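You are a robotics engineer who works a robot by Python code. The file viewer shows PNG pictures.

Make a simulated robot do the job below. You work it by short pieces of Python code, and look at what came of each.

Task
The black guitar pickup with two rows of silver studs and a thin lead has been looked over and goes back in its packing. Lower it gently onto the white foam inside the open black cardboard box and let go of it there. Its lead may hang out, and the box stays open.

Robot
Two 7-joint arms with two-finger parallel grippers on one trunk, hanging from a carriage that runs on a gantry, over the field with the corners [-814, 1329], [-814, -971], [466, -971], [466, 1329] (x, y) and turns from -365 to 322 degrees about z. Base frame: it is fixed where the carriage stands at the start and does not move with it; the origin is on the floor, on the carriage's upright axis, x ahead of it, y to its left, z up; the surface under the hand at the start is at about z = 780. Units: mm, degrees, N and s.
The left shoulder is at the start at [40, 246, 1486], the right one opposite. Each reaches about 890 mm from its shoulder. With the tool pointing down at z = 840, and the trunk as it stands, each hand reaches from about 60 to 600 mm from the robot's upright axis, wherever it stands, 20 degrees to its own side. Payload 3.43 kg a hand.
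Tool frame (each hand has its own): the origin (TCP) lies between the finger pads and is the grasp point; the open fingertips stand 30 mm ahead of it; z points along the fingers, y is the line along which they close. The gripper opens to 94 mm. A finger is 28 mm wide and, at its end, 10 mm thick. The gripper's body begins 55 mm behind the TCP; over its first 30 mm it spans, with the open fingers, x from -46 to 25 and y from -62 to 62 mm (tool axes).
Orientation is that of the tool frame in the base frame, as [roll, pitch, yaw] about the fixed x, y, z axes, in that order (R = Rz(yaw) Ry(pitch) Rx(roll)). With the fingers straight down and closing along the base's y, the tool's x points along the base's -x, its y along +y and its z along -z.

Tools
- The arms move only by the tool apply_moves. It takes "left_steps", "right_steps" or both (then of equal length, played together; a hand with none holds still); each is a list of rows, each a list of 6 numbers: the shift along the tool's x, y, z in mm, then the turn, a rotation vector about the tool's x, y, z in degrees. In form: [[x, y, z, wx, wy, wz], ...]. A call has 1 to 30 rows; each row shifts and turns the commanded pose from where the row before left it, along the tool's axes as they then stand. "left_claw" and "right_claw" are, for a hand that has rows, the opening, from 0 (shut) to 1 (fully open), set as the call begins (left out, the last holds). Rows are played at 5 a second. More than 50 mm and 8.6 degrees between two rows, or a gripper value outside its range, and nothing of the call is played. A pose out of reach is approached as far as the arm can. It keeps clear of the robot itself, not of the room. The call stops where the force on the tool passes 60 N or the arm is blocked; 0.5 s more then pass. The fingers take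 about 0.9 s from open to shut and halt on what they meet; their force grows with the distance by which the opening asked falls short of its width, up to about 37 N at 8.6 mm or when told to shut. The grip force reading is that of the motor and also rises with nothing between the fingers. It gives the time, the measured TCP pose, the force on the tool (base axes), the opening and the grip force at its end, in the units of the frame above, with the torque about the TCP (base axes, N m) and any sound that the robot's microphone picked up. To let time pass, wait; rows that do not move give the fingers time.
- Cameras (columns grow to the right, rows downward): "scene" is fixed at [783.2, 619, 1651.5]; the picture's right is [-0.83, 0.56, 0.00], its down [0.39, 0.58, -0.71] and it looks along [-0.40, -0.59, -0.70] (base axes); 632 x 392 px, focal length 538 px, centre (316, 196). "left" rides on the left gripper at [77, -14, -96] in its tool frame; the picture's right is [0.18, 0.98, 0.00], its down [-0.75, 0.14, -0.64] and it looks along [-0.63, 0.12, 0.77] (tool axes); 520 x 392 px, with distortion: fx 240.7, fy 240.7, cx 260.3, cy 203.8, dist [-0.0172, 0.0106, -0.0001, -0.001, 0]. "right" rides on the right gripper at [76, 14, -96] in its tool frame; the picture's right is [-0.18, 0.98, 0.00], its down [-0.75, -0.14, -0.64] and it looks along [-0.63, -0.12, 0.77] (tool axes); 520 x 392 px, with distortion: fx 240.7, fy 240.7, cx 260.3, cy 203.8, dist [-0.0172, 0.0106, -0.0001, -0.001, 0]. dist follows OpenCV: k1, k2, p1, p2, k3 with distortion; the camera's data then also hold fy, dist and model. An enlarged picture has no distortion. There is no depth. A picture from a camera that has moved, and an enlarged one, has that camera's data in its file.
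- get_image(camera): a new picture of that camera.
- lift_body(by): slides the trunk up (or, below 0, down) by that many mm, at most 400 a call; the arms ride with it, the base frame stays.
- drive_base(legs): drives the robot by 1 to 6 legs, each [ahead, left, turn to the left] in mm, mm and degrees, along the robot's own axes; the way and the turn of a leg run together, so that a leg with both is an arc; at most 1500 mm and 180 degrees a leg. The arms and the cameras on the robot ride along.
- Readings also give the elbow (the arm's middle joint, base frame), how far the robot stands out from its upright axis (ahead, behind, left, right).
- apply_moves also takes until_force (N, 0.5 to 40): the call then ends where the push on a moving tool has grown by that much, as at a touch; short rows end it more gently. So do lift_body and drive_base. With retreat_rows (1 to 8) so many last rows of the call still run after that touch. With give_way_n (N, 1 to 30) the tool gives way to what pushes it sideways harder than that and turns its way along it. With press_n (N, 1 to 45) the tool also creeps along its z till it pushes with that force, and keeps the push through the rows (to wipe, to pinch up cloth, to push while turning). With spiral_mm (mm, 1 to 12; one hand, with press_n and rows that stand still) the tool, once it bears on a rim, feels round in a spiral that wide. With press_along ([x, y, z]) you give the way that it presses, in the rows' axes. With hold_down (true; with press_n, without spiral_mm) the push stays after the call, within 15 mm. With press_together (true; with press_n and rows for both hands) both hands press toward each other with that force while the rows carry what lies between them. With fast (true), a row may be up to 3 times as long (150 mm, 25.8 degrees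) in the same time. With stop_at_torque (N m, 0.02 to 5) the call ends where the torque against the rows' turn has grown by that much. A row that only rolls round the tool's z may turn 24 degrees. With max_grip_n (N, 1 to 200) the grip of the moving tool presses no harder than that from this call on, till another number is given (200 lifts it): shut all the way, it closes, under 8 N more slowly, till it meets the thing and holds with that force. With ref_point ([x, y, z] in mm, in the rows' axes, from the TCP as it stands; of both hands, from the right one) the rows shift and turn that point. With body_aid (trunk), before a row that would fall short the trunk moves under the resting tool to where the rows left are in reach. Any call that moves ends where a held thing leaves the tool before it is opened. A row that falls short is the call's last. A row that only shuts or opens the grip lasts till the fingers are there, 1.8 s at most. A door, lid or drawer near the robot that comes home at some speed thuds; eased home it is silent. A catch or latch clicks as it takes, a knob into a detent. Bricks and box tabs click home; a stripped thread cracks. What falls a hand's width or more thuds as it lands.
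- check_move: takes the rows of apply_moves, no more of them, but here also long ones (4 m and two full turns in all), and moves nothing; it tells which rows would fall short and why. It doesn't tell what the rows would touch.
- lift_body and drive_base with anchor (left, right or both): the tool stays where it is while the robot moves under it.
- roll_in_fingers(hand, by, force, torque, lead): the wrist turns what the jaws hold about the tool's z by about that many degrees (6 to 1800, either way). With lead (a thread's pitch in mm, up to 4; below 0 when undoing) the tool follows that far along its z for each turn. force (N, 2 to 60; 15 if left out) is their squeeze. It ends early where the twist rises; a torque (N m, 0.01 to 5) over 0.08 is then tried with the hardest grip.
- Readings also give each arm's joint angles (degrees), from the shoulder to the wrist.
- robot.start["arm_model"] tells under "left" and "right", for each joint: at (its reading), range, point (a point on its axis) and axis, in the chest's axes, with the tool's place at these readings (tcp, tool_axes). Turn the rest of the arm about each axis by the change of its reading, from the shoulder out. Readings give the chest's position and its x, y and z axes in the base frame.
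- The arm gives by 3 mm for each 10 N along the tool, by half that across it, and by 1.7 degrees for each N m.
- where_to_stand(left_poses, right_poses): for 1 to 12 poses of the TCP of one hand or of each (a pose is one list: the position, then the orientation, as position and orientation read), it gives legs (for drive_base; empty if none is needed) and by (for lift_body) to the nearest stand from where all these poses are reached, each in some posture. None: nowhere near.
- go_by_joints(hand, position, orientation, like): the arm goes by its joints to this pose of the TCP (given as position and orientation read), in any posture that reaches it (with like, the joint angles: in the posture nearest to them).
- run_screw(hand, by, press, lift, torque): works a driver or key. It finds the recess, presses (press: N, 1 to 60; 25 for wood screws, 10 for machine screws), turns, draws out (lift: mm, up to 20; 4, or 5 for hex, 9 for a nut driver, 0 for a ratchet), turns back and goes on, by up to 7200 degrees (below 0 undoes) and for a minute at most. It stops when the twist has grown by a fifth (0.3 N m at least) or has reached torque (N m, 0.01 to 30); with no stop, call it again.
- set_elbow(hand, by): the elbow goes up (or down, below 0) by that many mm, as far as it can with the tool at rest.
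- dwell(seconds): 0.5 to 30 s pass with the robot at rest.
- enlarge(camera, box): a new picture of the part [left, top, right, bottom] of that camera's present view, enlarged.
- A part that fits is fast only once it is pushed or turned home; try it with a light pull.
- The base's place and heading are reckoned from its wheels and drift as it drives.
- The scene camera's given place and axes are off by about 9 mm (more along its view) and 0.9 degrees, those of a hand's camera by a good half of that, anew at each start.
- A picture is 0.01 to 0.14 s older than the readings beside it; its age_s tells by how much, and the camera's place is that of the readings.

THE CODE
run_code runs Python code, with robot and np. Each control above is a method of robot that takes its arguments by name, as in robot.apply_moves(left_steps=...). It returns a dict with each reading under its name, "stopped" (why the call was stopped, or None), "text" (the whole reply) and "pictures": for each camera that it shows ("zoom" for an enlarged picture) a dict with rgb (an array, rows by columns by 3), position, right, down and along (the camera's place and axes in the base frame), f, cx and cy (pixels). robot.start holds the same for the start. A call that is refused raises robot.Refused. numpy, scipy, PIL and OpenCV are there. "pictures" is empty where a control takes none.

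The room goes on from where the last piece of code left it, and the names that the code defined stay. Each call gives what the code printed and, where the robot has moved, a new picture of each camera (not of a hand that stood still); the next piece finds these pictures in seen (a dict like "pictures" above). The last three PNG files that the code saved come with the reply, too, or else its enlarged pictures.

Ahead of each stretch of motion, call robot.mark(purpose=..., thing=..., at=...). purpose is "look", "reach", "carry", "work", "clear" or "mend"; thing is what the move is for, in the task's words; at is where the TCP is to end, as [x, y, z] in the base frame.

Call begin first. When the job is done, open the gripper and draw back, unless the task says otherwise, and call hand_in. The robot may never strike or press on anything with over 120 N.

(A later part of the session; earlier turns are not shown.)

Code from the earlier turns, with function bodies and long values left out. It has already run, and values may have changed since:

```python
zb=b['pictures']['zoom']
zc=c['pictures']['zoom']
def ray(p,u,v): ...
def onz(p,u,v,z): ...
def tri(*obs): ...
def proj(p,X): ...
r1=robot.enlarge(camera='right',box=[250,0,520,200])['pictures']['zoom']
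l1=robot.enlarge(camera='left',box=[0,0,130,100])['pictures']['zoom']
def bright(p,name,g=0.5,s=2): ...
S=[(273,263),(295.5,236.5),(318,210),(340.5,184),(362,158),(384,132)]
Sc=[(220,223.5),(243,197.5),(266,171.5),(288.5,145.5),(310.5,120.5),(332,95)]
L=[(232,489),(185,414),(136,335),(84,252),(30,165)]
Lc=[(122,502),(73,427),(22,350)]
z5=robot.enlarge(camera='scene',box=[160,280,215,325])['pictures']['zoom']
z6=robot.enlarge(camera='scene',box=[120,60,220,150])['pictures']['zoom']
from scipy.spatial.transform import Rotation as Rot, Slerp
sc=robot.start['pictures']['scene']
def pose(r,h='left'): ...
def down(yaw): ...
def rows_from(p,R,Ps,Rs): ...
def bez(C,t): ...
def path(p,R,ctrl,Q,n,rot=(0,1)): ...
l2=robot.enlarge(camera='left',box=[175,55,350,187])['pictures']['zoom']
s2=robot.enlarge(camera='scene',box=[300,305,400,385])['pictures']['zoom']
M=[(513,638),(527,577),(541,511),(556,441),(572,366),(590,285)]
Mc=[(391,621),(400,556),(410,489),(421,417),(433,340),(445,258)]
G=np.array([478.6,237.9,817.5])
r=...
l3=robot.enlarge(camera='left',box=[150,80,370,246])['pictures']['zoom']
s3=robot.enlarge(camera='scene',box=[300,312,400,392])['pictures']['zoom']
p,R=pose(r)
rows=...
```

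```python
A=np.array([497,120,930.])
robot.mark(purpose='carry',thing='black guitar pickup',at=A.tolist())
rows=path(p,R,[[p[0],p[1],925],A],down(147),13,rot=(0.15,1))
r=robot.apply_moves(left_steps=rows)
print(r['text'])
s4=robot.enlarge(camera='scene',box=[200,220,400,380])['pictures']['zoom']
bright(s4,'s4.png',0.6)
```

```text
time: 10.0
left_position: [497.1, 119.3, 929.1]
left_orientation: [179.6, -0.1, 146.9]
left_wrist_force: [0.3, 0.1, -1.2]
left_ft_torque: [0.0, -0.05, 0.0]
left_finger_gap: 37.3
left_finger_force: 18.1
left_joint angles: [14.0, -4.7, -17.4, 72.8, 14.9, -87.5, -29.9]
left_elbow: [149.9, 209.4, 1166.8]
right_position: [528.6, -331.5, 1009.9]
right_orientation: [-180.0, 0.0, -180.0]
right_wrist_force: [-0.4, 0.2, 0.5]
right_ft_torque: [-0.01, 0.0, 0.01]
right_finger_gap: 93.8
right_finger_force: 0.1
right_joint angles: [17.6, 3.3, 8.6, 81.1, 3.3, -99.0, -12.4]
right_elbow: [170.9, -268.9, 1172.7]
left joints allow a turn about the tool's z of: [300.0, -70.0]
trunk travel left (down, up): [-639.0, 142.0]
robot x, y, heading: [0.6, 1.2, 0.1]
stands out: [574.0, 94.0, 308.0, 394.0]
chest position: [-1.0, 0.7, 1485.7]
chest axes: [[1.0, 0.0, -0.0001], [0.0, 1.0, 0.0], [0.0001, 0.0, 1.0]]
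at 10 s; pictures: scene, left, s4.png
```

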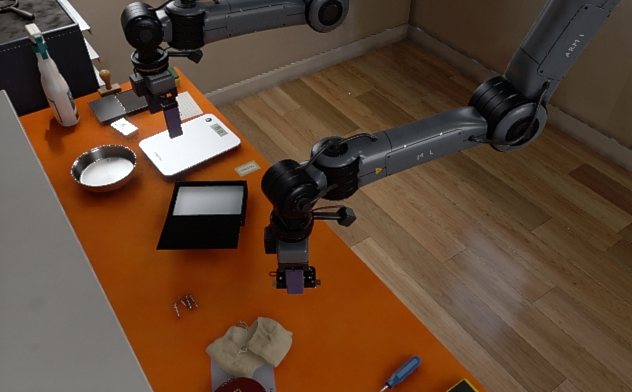

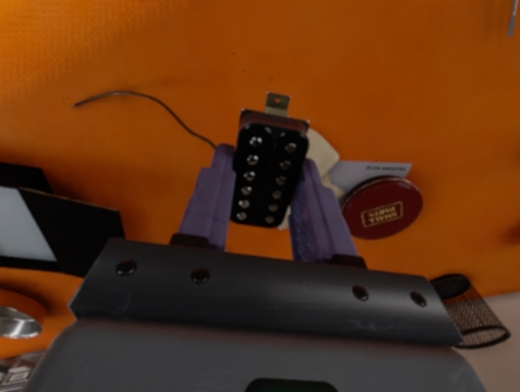

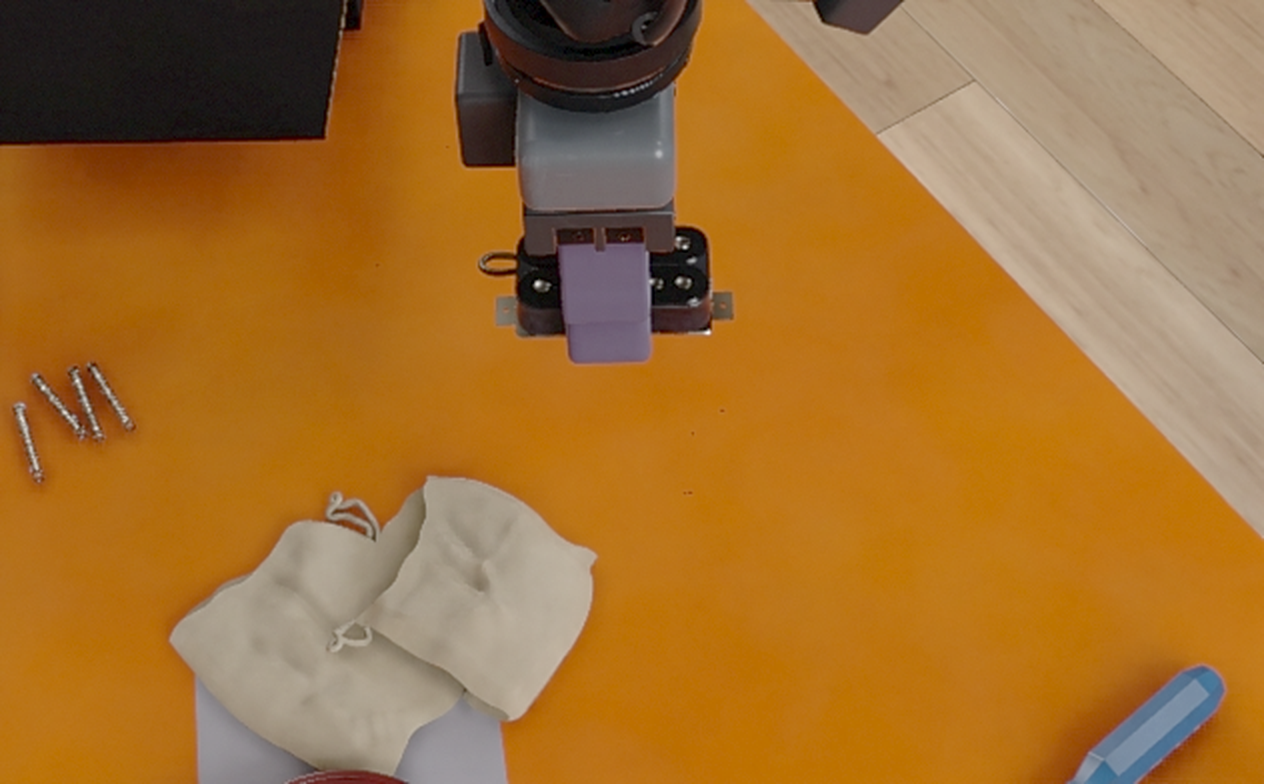

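```python
l4=robot.enlarge(camera='left',box=[50,50,250,200])['pictures']['zoom']
l5=robot.enlarge(camera='left',box=[0,140,200,290])['pictures']['zoom']
bright(l4,'l4.png',0.7);bright(l5,'l5.png',0.5)
lf=seen['left']
for z in (782,800,820,850):
    print(z,[onz(lf,u,v,z) for u,v in [(75,105),(120,92),(160,102),(190,131),(215,145)]])
```

```text
782 [array([426.8, -48. , 782. ]), array([434.3,   1.4, 782. ]), array([456.6,  30.7, 782. ]), array([493.1,  41.4, 782. ]), array([517.4,  57.8, 782. ])]
800 [array([426.6, -33.6, 800. ]), array([433.6,  12.2, 800. ]), array([454.2,  39.3, 800. ]), array([488.1,  49.2, 800. ]), array([510.6,  64.4, 800. ])]
820 [array([426.5, -17.6, 820. ]), array([432.8,  24.1, 820. ]), array([451.6,  48.9, 820. ]), array([482.5,  57.9, 820. ]), array([503. ,  71.8, 820. ])]
850 [array([426.2,   6.4, 850. ]), array([431.7,  42.1, 850. ]), array([447.7,  63.2, 850. ]), array([474.1,  70.9, 850. ]), array([491.6,  82.8, 850. ])]
at 10 s; pictures: l4.png, l5.png
```

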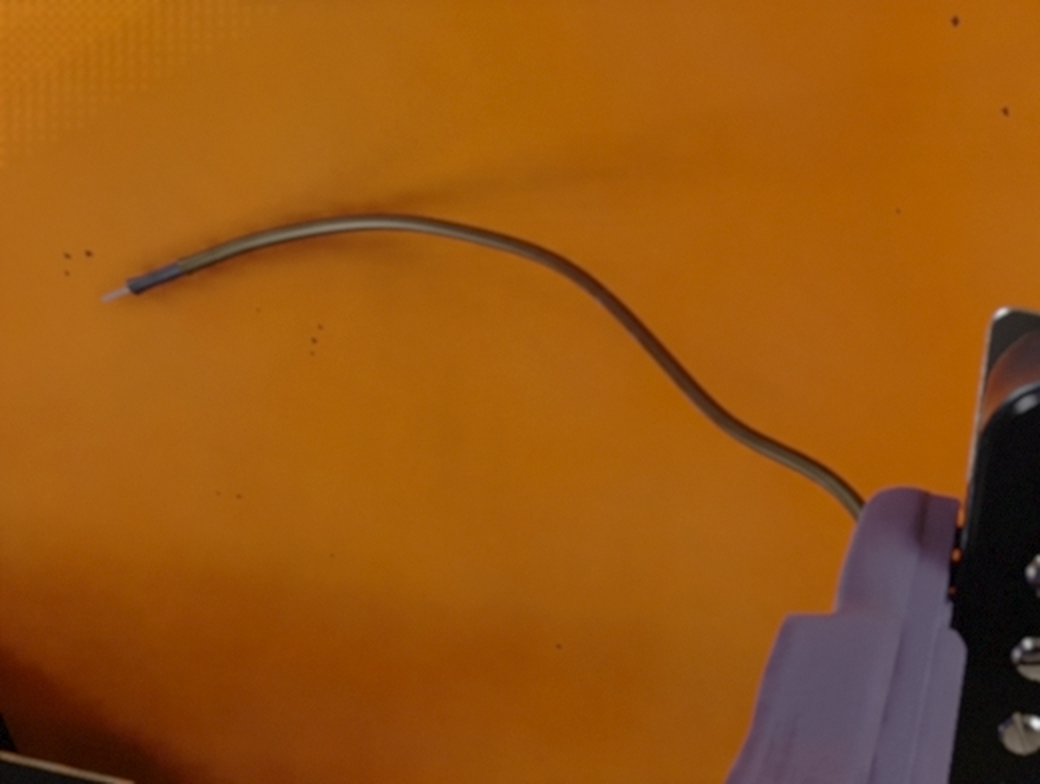

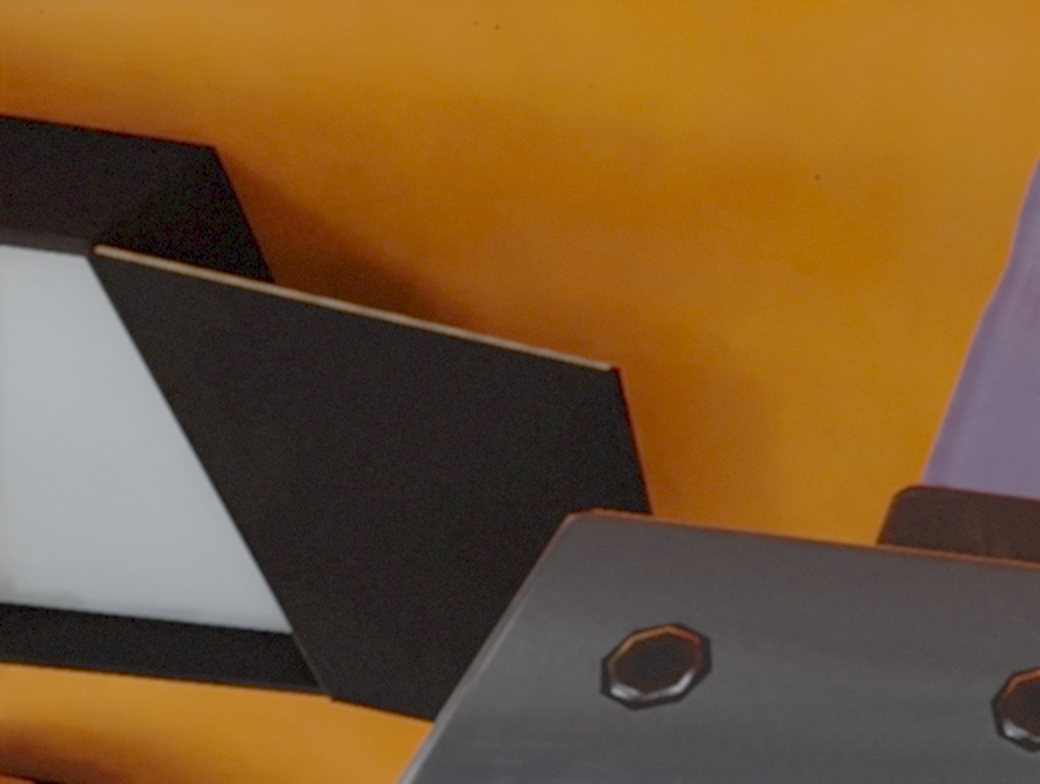

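```python
print('hinge d',tri((l5,330/2,695/2),(r1,369/2,522/2)))
print('hinge c',tri((l5,93/2,252/2),(zb,876/2,404/2)))
print('lid end c',tri((l5,617/2,368/2),(zb,836/2,659/2)))
print('bottom c',onz(l5,215/2,147/2,780),'bottom side',onz(l5,0,116/2,780))
for z in (812,816,820): print(z,'c',onz(l5,93/2,252/2,z),'d',onz(l5,330/2,695/2,z),'far rim',onz(l5,0,662/2,z))
for z in (790,795,800): print(z,'foam far',onz(l5,0,604/2,z),onz(l5,290/2,633/2,z))
for z in (830,840,850,860): print(z,'lid',onz(l5,617/2,368/2,z),onz(r1,638/2,656/2,z),onz(r1,690/2,661/2,z))
```

```text
hinge d (array([ 596. , -233.5,  819. ]), [0.5, 0.5])
hinge c (array([ 469.2, -132.8,  819.2]), [7.7, 7.7])
lid end c (array([527.3, -51. , 826.2]), [8.2, 8.2])
bottom c [ 465.  -145.8  780. ] bottom side [ 441.1 -182.2  780. ]
812 c [ 467.8 -154.6  812. ] d [ 602.5 -246.9  812. ] far rim [ 554.8 -317.9  812. ]
816 c [ 467.  -148.9  816. ] d [ 599.2 -239.5  816. ] far rim [ 552.3 -309.3  816. ]
820 c [ 466.2 -143.3  820. ] d [ 595.9 -232.2  820. ] far rim [ 549.9 -300.6  820. ]
790 foam far [ 549.2 -336.6  790. ] [ 592.6 -270.5  790. ]
795 foam far [ 546.6 -326.4  795. ] [ 589.  -261.7  795. ]
800 foam far [ 543.9 -316.1  800. ] [ 585.5 -252.8  800. ]
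830 lid [526.2 -58.5 830. ] [ 657.6 -142.2  830. ] [ 663.1 -123.8  830. ]
840 lid [521.1 -48.  840. ] [ 650.1 -148.5  840. ] [ 655.4 -130.8  840. ]
850 lid [515.9 -37.5 850. ] [ 642.6 -154.8  850. ] [ 647.8 -137.8  850. ]
860 lid [510.7 -27.  860. ] [ 635.2 -161.2  860. ] [ 640.1 -144.7  860. ]
at 10 s; pictures: none, as the robot has not moved
```

```python
p,R=pose(r)
A=np.array([500,90,1045.])
rows=path(p,R,[[498,112,1000],A],down(146),9)
chk=robot.check_move(left_steps=rows+[[0,0,110,0,0,0],[0,0,110,0,0,0]])['text'];print(chk)
if 'every row' in chk:
    robot.mark(purpose='carry',thing='black guitar pickup',at=A.tolist())
    r=robot.apply_moves(left_steps=rows)
    print({k:r[k] for k in r if k.startswith('left_') or k=='stopped'})
    s5=robot.enlarge(camera='scene',box=[200,200,380,340])['pictures']['zoom']
    l6=robot.enlarge(camera='left',box=[100,30,300,180])['pictures']['zoom']
    bright(s5,'s5.png',0.7);bright(l6,'l6.png',0.7)
```

```text
every row is in reach
{'stopped': None, 'left_position': [499.1, 90.9, 1045.0], 'left_orientation': [-179.8, 0.2, 146.0], 'left_wrist_force': [0.5, 0.5, -1.3], 'left_ft_torque': [-0.01, 0.01, -0.05], 'left_finger_gap': 37.3, 'left_finger_force': 17.9, 'left_joint angles': [65.0, 18.7, -82.0, 75.1, -82.9, -22.5, 109.2], 'left_elbow': [344.1, 327.2, 1350.8]}
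at 15 s; pictures: scene, left, s5.png, l6.png
```

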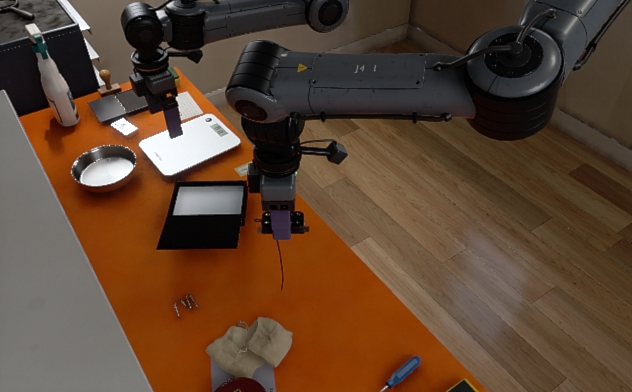

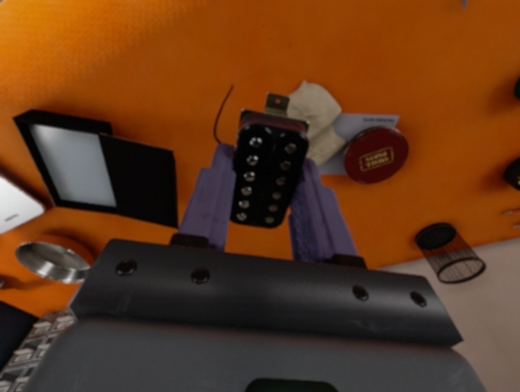

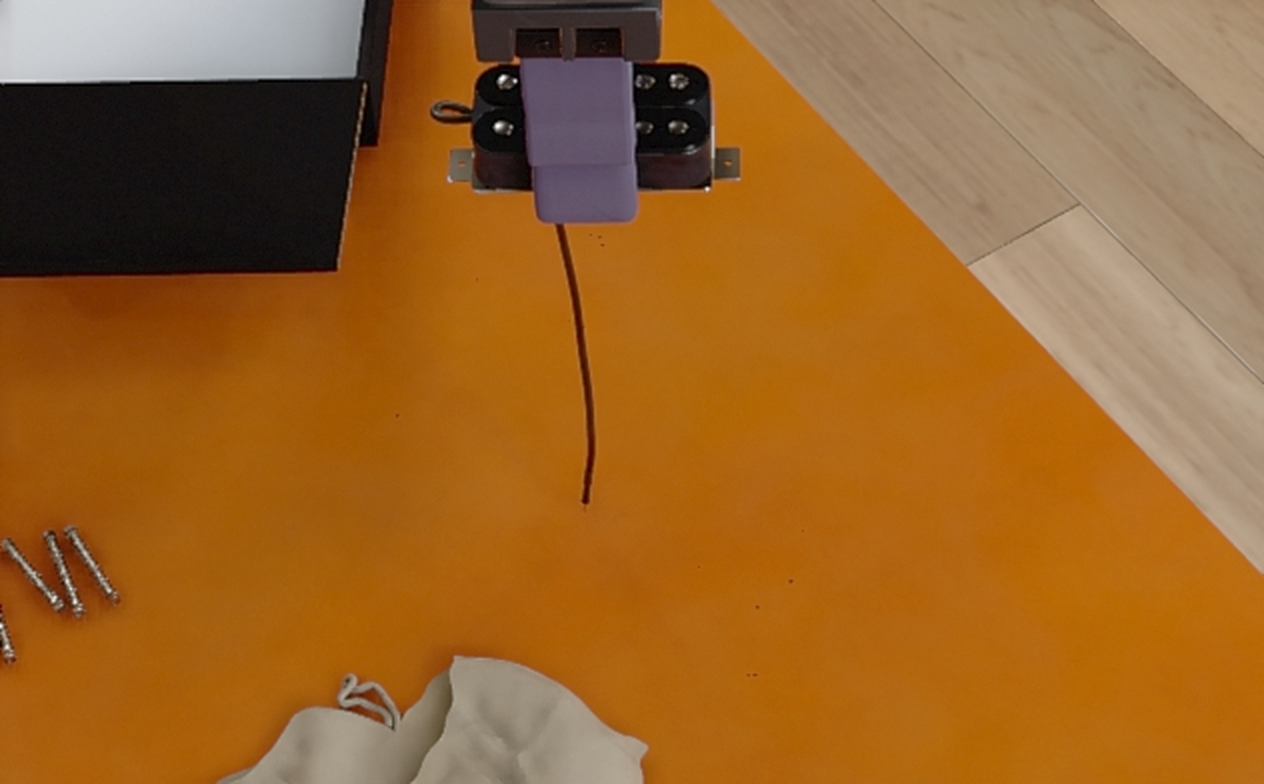

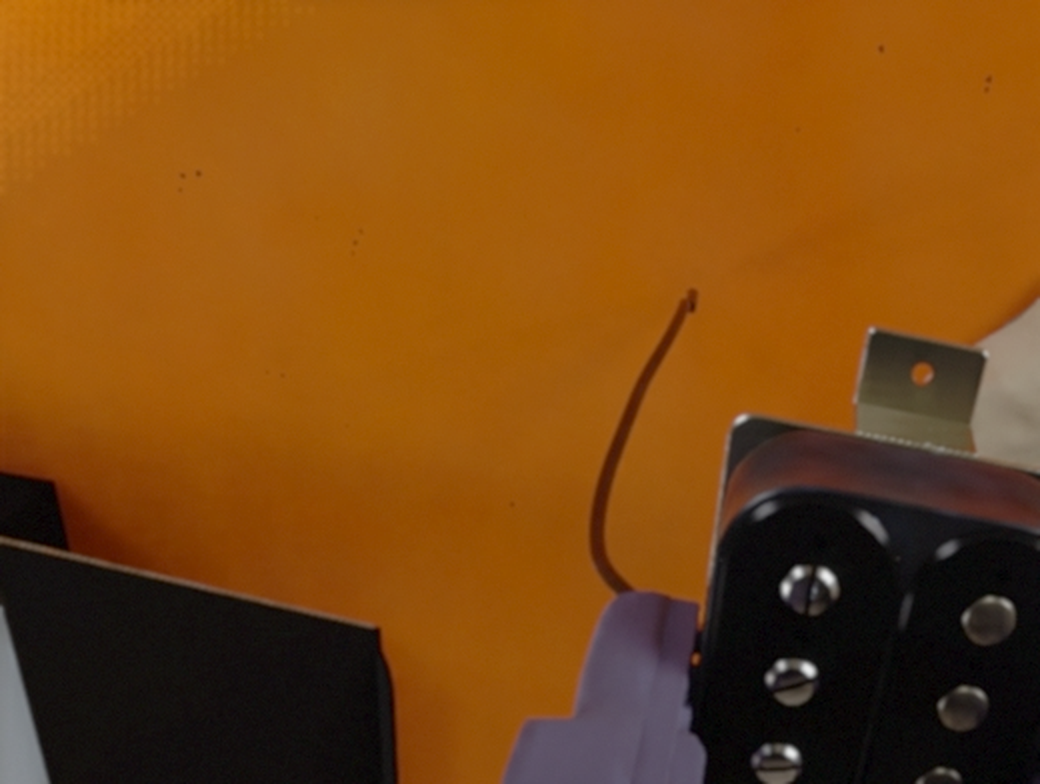

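```python
from scipy.optimize import least_squares
p,R=pose(r)
l7=robot.enlarge(camera='left',box=[0,95,190,238])['pictures']['zoom'];bright(l7,'l7.png',0.45)
# refit scene camera pose on known points
p2=np.array([477.0,242.7,886.1]);R2=Rot.from_euler('xyz',[179.9,0.2,-163.9],degrees=True)
K=[(zb,379/2,158/2,[535,-327,819]),(zb,315/2,411/2,[596,-233.5,819]),(zb,876/2,404/2,[466,-145,819]),(zb,890/2,492/2,[465,-145.8,780]),
   (zc,273,263,[499,253.5,804]),(zc,220,223.5,[504,236.6,804.5]),(zc,362,158,[461,242.5,804]),(z5,204,196,[670.6,-41.5,782]),
   (s2,196,143,p2+R2.apply([-13,-32,30])),(z6,344,333,[528.7,-274.5,980])]
def adj(pc,x):
    Q=Rot.from_rotvec(x[3:],degrees=True);q=dict(pc);q['position']=pc['position']+x[:3]
    for k in('right','down','along'):q[k]=Q.apply(pc[k])
    return q
def res(x):
    o=[]
    for pc,u,v,X in K:
        c,d=ray(adj(pc,x),u,v);w=np.array(X)-c;o+=list((w-d*(w@d))/2)
    return np.r_[o,x[:3]/9,x[3:]/0.9]
sol=least_squares(res,np.zeros(6));xs=sol.x;print(xs,np.linalg.norm(sol.fun[:-6].reshape(-1,3),axis=1)*2)
print('tip',tri((adj(s5,xs),585/2,508/2),(l6,692/2,305/2)))
sca=adj(sc,xs)
print('scale',onz(sca,165,174,795),onz(sca,240,142,795),'label',[onz(adj(zb,xs),u/2,v/2,780) for u,v in [(812,66),(958,4),(1011,61),(865,125)]])
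print('lid end',tri((adj(zb,xs),836/2,659/2),(l5,617/2,368/2),(l6,379/2,628/2)))
print('edge',onz(sca,260,150,780),onz(sca,350,248,780))
print(r['text'])
```

```text
[ 2.4 -1.5 -0.3 -0.9 -0.  -0.8] [2.5 2.2 2.8 2.6 1.  1.  0.8 3.2 1.8 3.1]
tip (array([492.9,  53.4, 790.8]), [3.4, 3.4])
scale [ 541.9 -392.5  795. ] [ 334.2 -397.9  795. ] label [array([ 389.7, -329.8,  780. ]), array([ 334.3, -329.7,  780. ]), array([ 334.5, -294.1,  780. ]), array([ 389.5, -293.9,  780. ])]
lid end (array([524.4, -54.7, 834.4]), [1.3, 0.6, 1.8])
edge [ 300.2 -356.9  780. ] [310.   38.5 780. ]
time: 14.7
left_position: [499.1, 90.9, 1045.0]
left_orientation: [-179.8, 0.2, 146.0]
left_wrist_force: [0.5, 0.5, -1.3]
left_ft_torque: [-0.01, 0.01, -0.05]
left_finger_gap: 37.3
left_finger_force: 17.9
left_joint angles: [65.0, 18.7, -82.0, 75.1, -82.9, -22.5, 109.2]
left_elbow: [344.1, 327.2, 1350.8]
right_position: [528.6, -331.5, 1009.8]
right_orientation: [-180.0, 0.0, -180.0]
right_wrist_force: [-0.6, 0.9, -0.7]
right_ft_torque: [-0.02, 0.0, -0.02]
right_finger_gap: 93.8
right_finger_force: 0.1
right_joint angles: [17.6, 3.3, 8.6, 81.1, 3.3, -99.1, -12.4]
right_elbow: [170.9, -268.9, 1172.7]
left joints allow a turn about the tool's z of: [310.0, -60.0]
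trunk travel left (down, up): [-639.0, 142.0]
robot x, y, heading: [0.6, 1.2, 0.1]
stands out: [587.0, 94.0, 401.0, 394.0]
chest position: [-1.0, 0.7, 1485.7]
chest axes: [[1.0, 0.0, -0.0001], [0.0, 1.0, 0.0], [0.0001, 0.0, 1.0]]
at 15 s; pictures: l7.png
```

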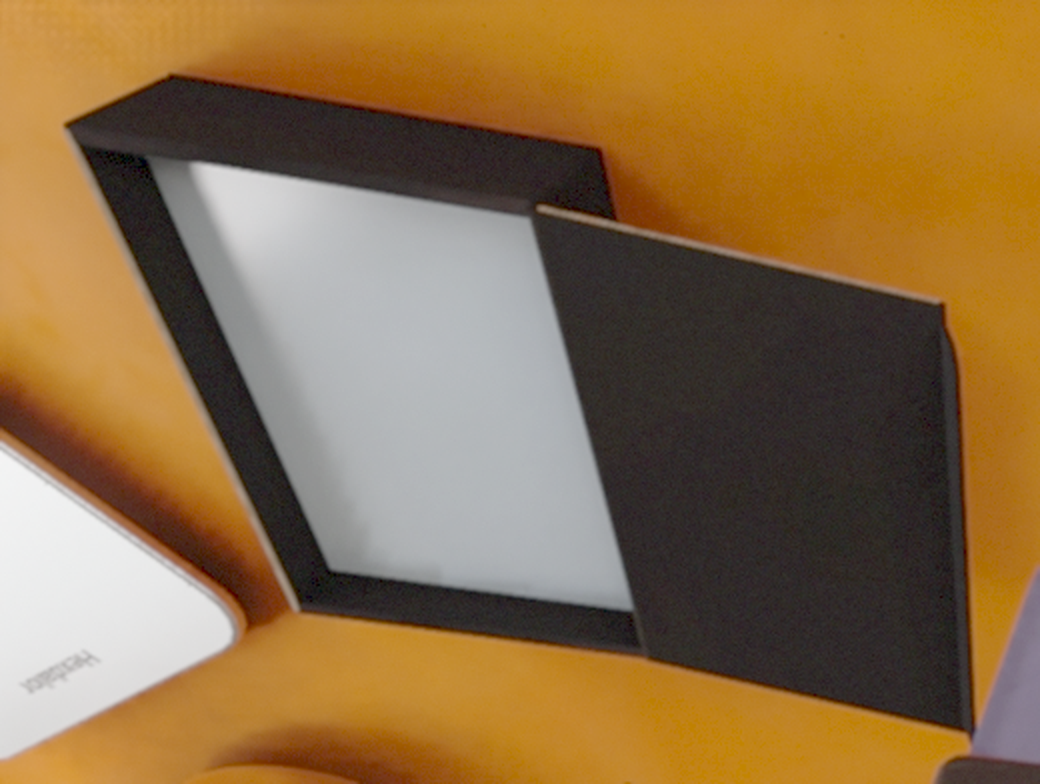

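```python
s5a=adj(s5,xs);zba=adj(zb,xs)
cs=np.array([(585,508),(591,455),(588,400),(580,330),(571,270),(561,225)])/2
cs=np.array([a+(b-a)*t for a,b in zip(cs,cs[1:]) for t in np.linspace(0,1,20)])
for uv in [(688,300),(650,370),(620,440),(600,500),(598,555),(625,590)]:
    c=[tri((s5a,*q),(l6,uv[0]/2,uv[1]/2)) for q in cs];print(min(c,key=lambda t:t[1][0]))
print('a',tri((l7,298/2,611/2),(r1,57/2,386/2)),'d',tri((l7,646/2,655/2),(r1,369/2,522/2)))
print('foam',tri((l7,330/2,571/2),(r1,75/2,354/2)))
print('b',onz(l7,66/2,127/2,819),onz(l7,172/2,75/2,780),onz(zba,905/2,152/2,819),'c',onz(l7,533/2,208/2,819),onz(l7,600/2,149/2,780))
A=np.array([485,60,1100.])
rows=path(p,R,[[497,85,1085],A],down(146),6)
rows2=path(A,down(146),[[A[0],A[1],1030],[510,95,950],[510,95,825]],down(146),14)
print(robot.check_move(left_steps=rows+rows2)['text'])
```

```text
(array([487.3,  57.3, 825.4]), [0.0, 0.0])
(array([486. ,  54.8, 878.5]), [0.1, 0.1])
(array([486.8,  52.8, 913.5]), [0.0, 0.0])
(array([488.7,  51.3, 933.5]), [0.8, 0.8])
(array([492.6,  52.3, 940.5]), [4.8, 4.8])
(array([496.2,  57.5, 948.8]), [6.0, 6.0])
a (array([ 536.7, -327. ,  818.1]), [1.7, 1.7]) d (array([ 595.7, -234. ,  820.8]), [1.1, 1.1])
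foam (array([ 532.9, -320.4,  804.4]), [2.2, 2.2])
b [ 404.9 -235.8  819. ] [ 404.2 -238.3  780. ] [ 403.1 -235.   819. ] c [ 466.4 -146.1  819. ] [ 465.6 -147.4  780. ]
every row is in reach
at 15 s; pictures: scene
```

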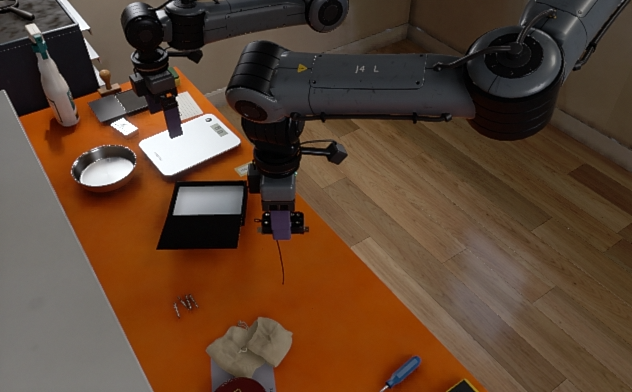

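```python
o=robot.enlarge(camera='scene',box=[230,200,340,300]);s6=o['pictures']['zoom']
l8=robot.enlarge(camera='left',box=[140,50,300,170])['pictures']['zoom']
bright(s6,'s6.png',0.7);bright(l8,'l8.png',0.7)
rr=robot.get_image(camera='right')['pictures']['right'];bright(rr,'rr.png',0.8,1)
```

```text
at 15 s; pictures: s6.png, l8.png, rr.png
```

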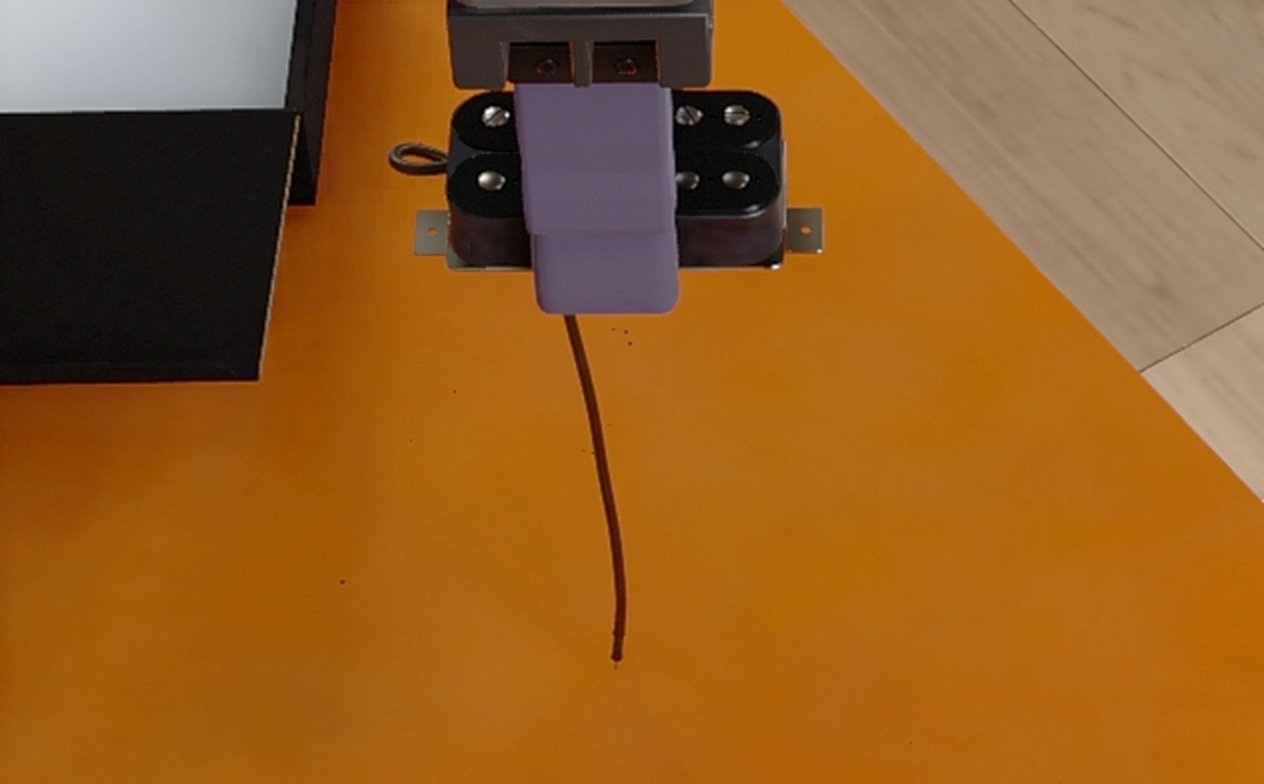

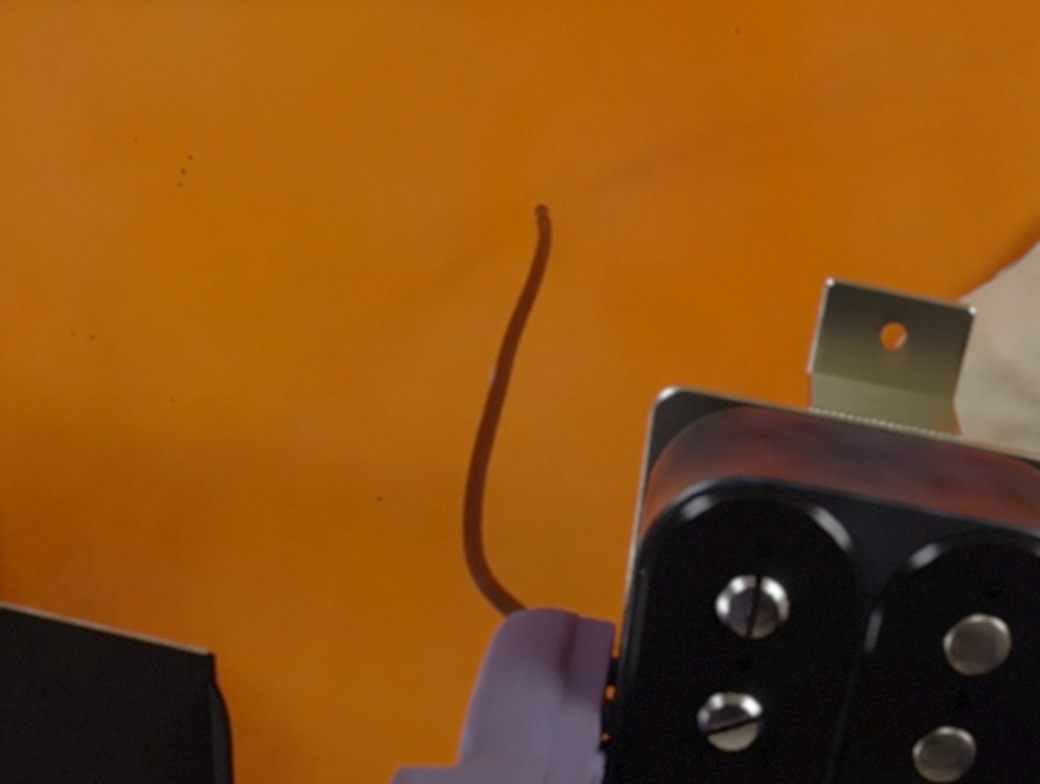

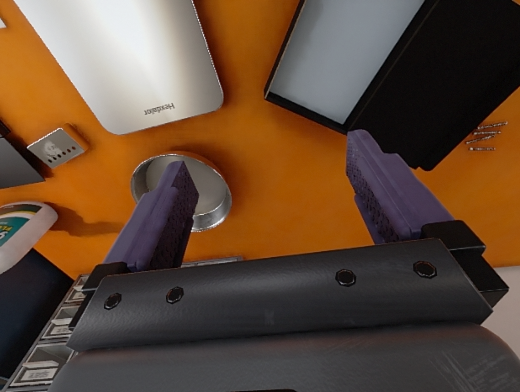

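```python
print('tip',tri((adj(s6,xs),616/2,660/2),(l8,542/2,211/2)))
print('tab hole',tri((adj(s6,xs),806/2,231/2),(l8,893/2,336/2)))
for z in (790,800,810,820): print(z,onz(adj(s6,xs),616/2,660/2,z),onz(l8,542/2,211/2,z))
```

```text
tip (array([482.1,  44.1, 792.3]), [1.8, 1.8])
tab hole (array([ 467.8,  115. , 1005.8]), [2.5, 2.5])
790 [480.3  44.2 790. ] [483.7  42.1 790. ]
800 [483.9  50.8 800. ] [482.1  44.4 800. ]
810 [487.4  57.5 810. ] [480.5  46.6 810. ]
820 [491.   64.2 820. ] [478.9  48.9 820. ]
at 15 s; pictures: none, as the robot has not moved
```

```python
C=np.array([500.6,-236.0]);ty=np.array([0.559,0.829])
T=C-26*ty
robot.mark(purpose='carry',thing='black guitar pickup',at=[float(T[0]),float(T[1]),1090])
A=np.array([495,72,1090.])
r=robot.apply_moves(left_steps=path(p,R,[[498,88,1080],A],down(146),5))
print({k:r[k] for k in r if k.startswith('left_') or k=='stopped'})
if not r['stopped']:
    p,R=pose(r)
    r=robot.drive_base(legs=[[float(T[0]-p[0]),float(T[1]-p[1]),0]])
    print(r['text'])
```

```text
{'stopped': None, 'left_position': [495.2, 71.8, 1089.6], 'left_orientation': [-179.9, -0.4, 146.1], 'left_wrist_force': [-0.8, 0.3, -1.7], 'left_ft_torque': [-0.01, 0.04, 0.0], 'left_finger_gap': 37.3, 'left_finger_force': 17.8, 'left_joint angles': [77.5, 17.3, -94.5, 81.0, -80.2, -10.3, 119.4], 'left_elbow': [364.9, 318.3, 1410.2]}
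time: 19.4
left_position: [487.1, -258.9, 1089.8]
left_orientation: [-179.9, -0.3, 146.2]
left_wrist_force: [0.0, 0.4, -1.0]
left_ft_torque: [0.03, 0.01, -0.02]
left_finger_gap: 37.3
left_finger_force: 18.2
left_joint angles: [77.4, 17.3, -94.4, 81.0, -80.2, -10.4, 119.4]
left_elbow: [354.5, -13.0, 1410.1]
right_position: [521.8, -661.6, 1009.0]
right_orientation: [-180.0, 0.1, -179.8]
right_wrist_force: [0.1, 0.9, -0.6]
right_ft_torque: [0.02, -0.01, 0.0]
right_finger_gap: 93.8
right_finger_force: 0.1
right_joint angles: [17.6, 3.3, 8.6, 81.2, 3.3, -99.1, -12.4]
right_elbow: [163.1, -599.9, 1173.7]
trunk travel left (down, up): [-639.0, 142.0]
robot x, y, heading: [-10.6, -331.3, 0.2]
stands out: [574.0, 94.0, 387.0, 394.0]
chest position: [-7.4, -331.0, 1486.4]
chest axes: [[1.0, 0.003, -0.0001], [-0.003, 1.0, -0.0001], [0.0001, 0.0001, 1.0]]
at 19 s; pictures: scene, right, left
```

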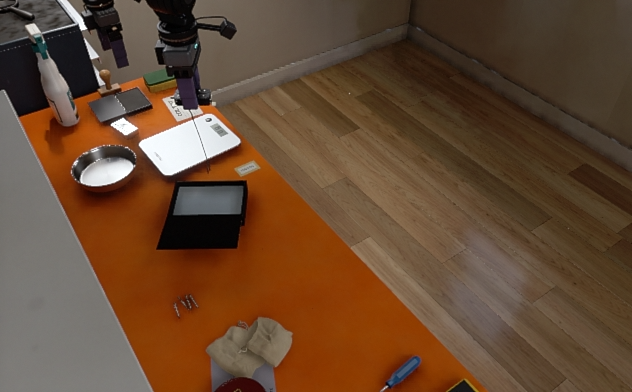

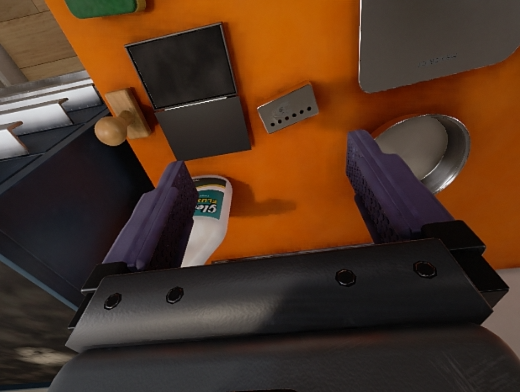

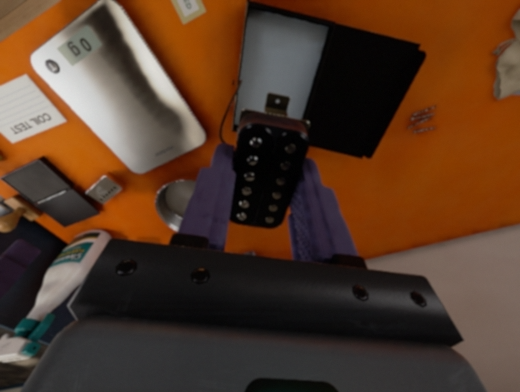

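```python
l9=robot.enlarge(camera='left',box=[180,0,380,150])['pictures']['zoom']
s7=robot.enlarge(camera='scene',box=[140,130,280,230])['pictures']['zoom']
bright(l9,'l9.png',0.5);bright(s7,'s7.png',0.6)
```

```text
at 21 s; pictures: l9.png, s7.png
```

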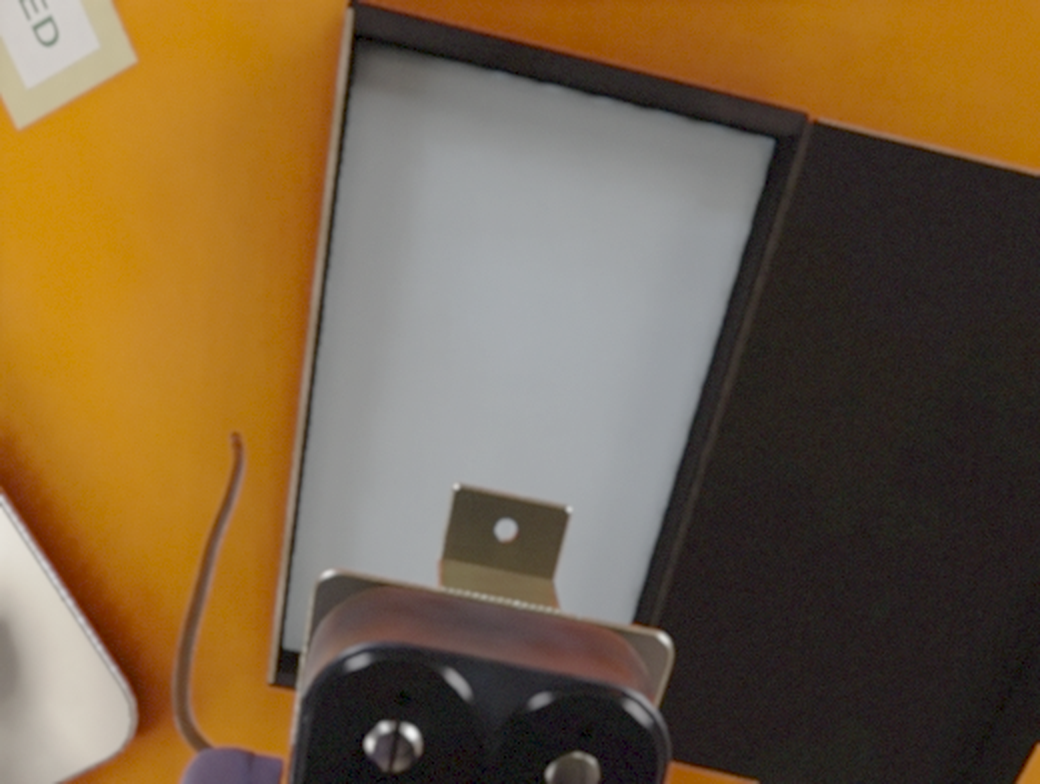

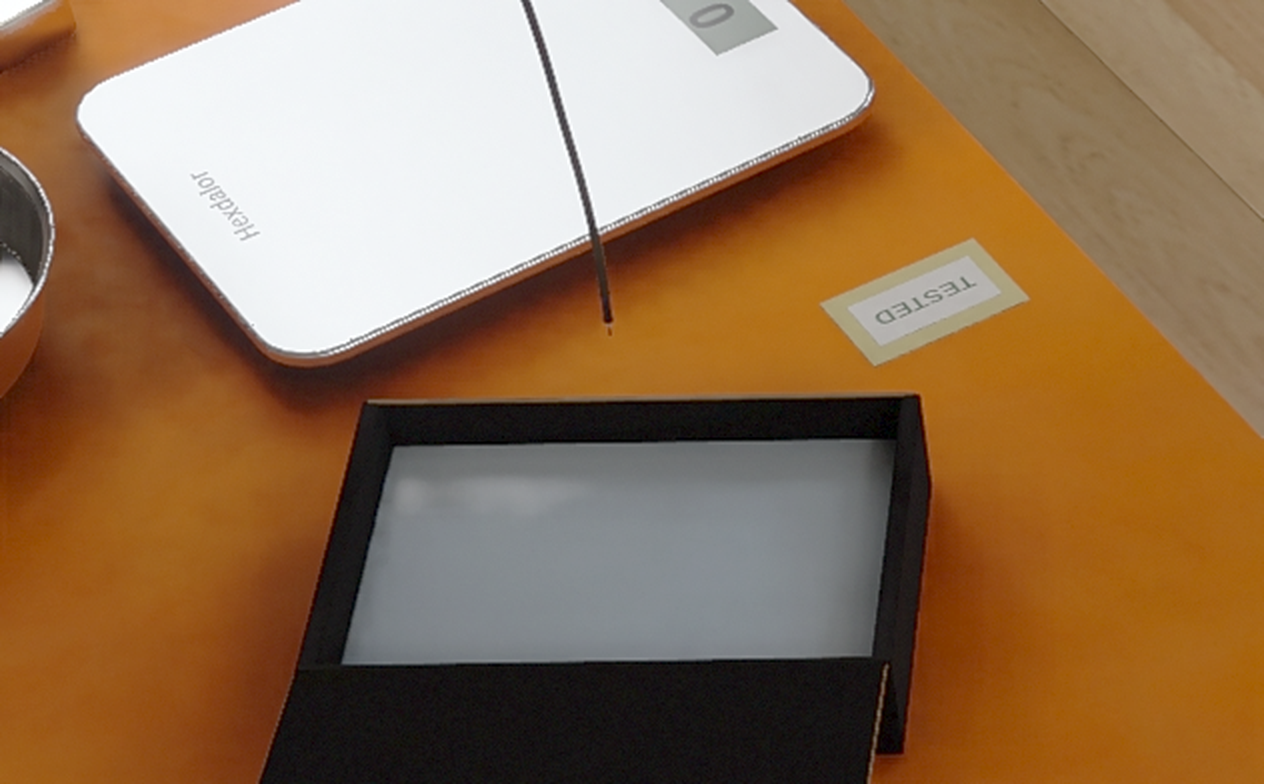

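```python
a_=onz(l9,269/2,684/2,819);b_=onz(l9,347/2,9/2,819);c_=onz(l9,812/2,120/2,819)
print(a_,b_,c_,(a_+c_)/2,np.degrees(np.arctan2(*(a_-b_)[1::-1])))
print('tip',tri((adj(s7,xs),608/2,322/2),(l9,236/2,439/2)))
s7a=adj(s7,xs)
# foam height: foam line on the front wall, wall 2 mm inside the outer rim
rim=onz(s7a,640/2,397/2,819)
for z in (796,799,802,805): print(z,(onz(s7a,640/2,442/2,z)-rim)[:2]@ty)
p,R=pose(r)
C2=((a_+c_)/2)[:2]
E=np.r_[C2,872.]
rows=path(p,R,[[p[0],p[1],990],[E[0],E[1],980],E],down(146),16)
print(np.array(rows)[:,:3]);print(robot.check_move(left_steps=rows+[[0,0,45,0,0,0]])['text'])
```

```text
[ 540.2 -331.8  819. ] [ 405.8 -242.1  819. ] [ 467.3 -149.4  819. ] [ 503.7 -240.6  819. ] -33.72922497308053
tip (array([ 470.6, -303.8,  832.6]), [2.4, 2.4])
796 -5.425301301642268
799 -2.1748433852804867
802 1.0756145310813887
805 4.3260724474431695
[[-0.   0.   2.5]
 [-0.   0.1  7. ]
 [-0.1  0.3 10.8]
 [-0.2  0.8 14. ]
 [-0.3  1.5 16.6]
 [-0.4  2.5 18.4]
 [-0.6  3.6 19.5]
 [-0.7  4.3 20. ]
 [-0.7  4.1 20.1]
 [-0.5  3.2 19.6]
 [-0.3  2.2 18.4]
 [-0.2  1.3 16.6]
 [-0.1  0.6 14. ]
 [-0.   0.2 10.8]
 [-0.   0.1  7. ]
 [-0.   0.   2.5]]
every row is in reach
at 21 s; pictures: scene
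```

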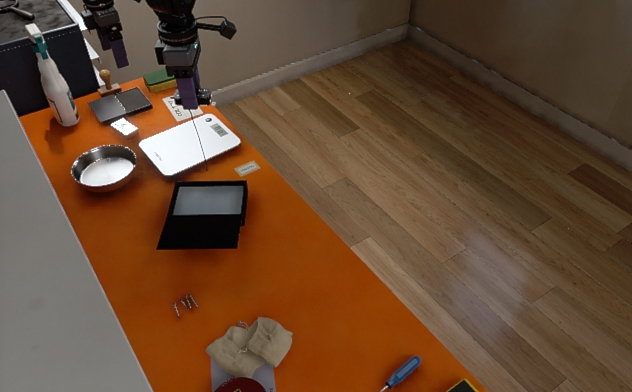

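```python
E=np.array([502.5,-239.5,866.])
robot.mark(purpose='carry',thing='black guitar pickup',at=[502.5,-239.5,840])
rows=path(p,R,[[p[0],p[1],990],[E[0],E[1],980],E],down(146.2),18)
r=robot.apply_moves(left_steps=rows)
print({k:r[k] for k in r if k.startswith('left_') or k=='stopped'})
s8=robot.enlarge(camera='scene',box=[140,130,280,230])['pictures']['zoom'];bright(s8,'s8.png',0.6)
```

```text
{'stopped': None, 'left_position': [502.7, -239.3, 865.4], 'left_orientation': [-179.8, 0.1, 146.2], 'left_wrist_force': [-0.6, 0.0, -0.6], 'left_ft_torque': [0.01, 0.02, -0.01], 'left_finger_gap': 37.3, 'left_finger_force': 17.9, 'left_joint angles': [58.7, 1.9, -107.9, 37.1, -54.1, -5.1, 94.6], 'left_elbow': [317.4, -101.0, 1300.4]}
at 25 s; pictures: scene, left, s8.png
```

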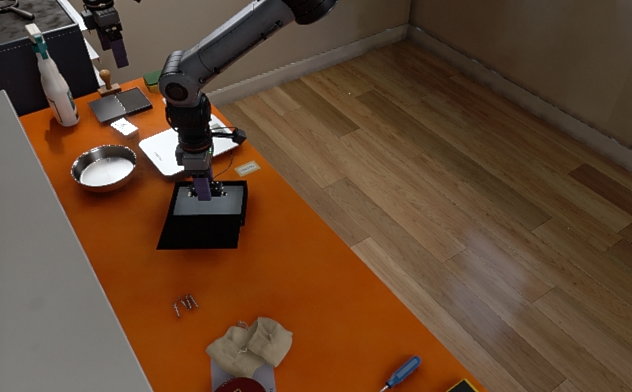

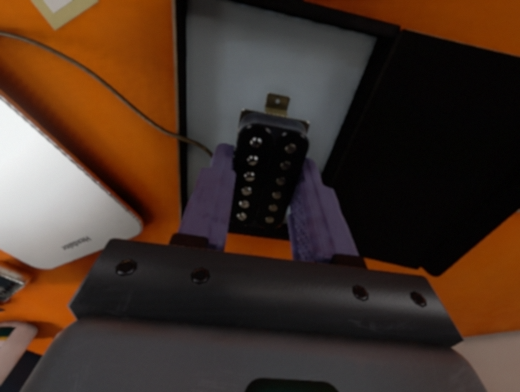

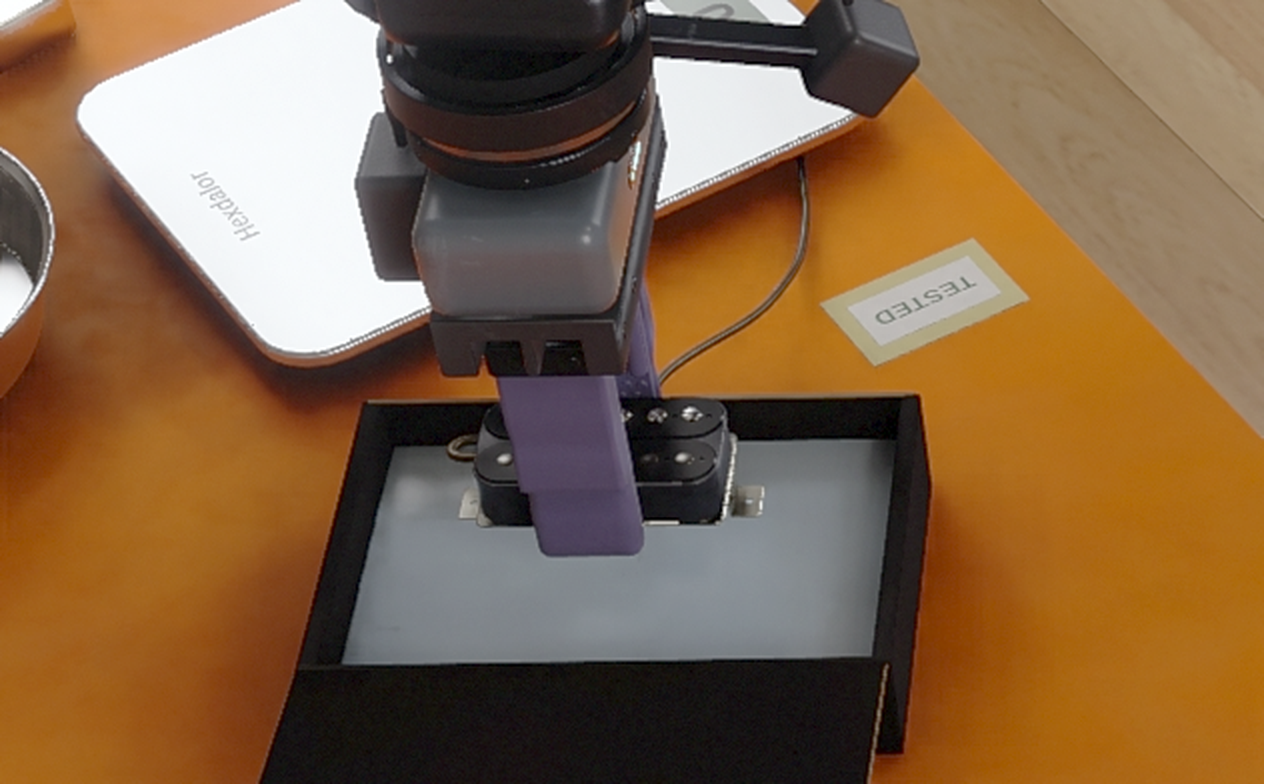

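```python
robot.mark(purpose='carry',thing='black guitar pickup',at=[502.5,-239.5,840])
rows=[[0,0,d,0,0,0] for d in [4,5,5,4,3]+[1.5]*10]
r=robot.apply_moves(left_steps=rows,until_force=2.0)
print(r['text'])
s9=robot.enlarge(camera='scene',box=[160,165,260,235])['pictures']['zoom'];bright(s9,'s9.png',0.6)
l10=robot.enlarge(camera='left',box=[150,80,370,246])['pictures']['zoom'];bright(l10,'l10.png',0.6)
```

```text
time: 27.6
left_position: [503.3, -238.8, 838.7]
left_orientation: [-179.9, 0.1, 146.2]
left_wrist_force: [-0.7, 0.4, -0.3]
left_ft_torque: [0.06, 0.02, -0.01]
left_finger_gap: 37.3
left_finger_force: 18.2
left_joint angles: [54.4, -5.9, -111.0, 20.0, -51.3, 1.5, 89.2]
left_elbow: [295.4, -149.4, 1281.2]
right_position: [521.7, -661.7, 1008.1]
right_orientation: [-180.0, 0.1, -179.8]
right_wrist_force: [-1.1, 0.0, -0.6]
right_ft_torque: [0.01, 0.03, 0.02]
right_finger_gap: 93.8
right_finger_force: 0.1
right_joint angles: [17.6, 3.3, 8.6, 81.1, 3.3, -99.0, -12.4]
right_elbow: [163.5, -597.8, 1169.3]
left joints allow a turn about the tool's z of: [290.0, -210.0]
trunk travel left (down, up): [-639.0, 142.0]
robot x, y, heading: [-10.6, -331.8, 0.2]
stands out: [574.0, 94.0, 309.0, 394.0]
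chest position: [-7.4, -331.5, 1486.5]
chest axes: [[1.0, 0.003, 0.0], [-0.003, 1.0, 0.0], [0.0, 0.0, 1.0]]
stopped in row 12 (left hand): the force on the tool changed by as much as was asked; the commanded pose now lies on the row's line, as far along as the tool got
at 28 s; pictures: scene, left, s9.png, l10.png
```

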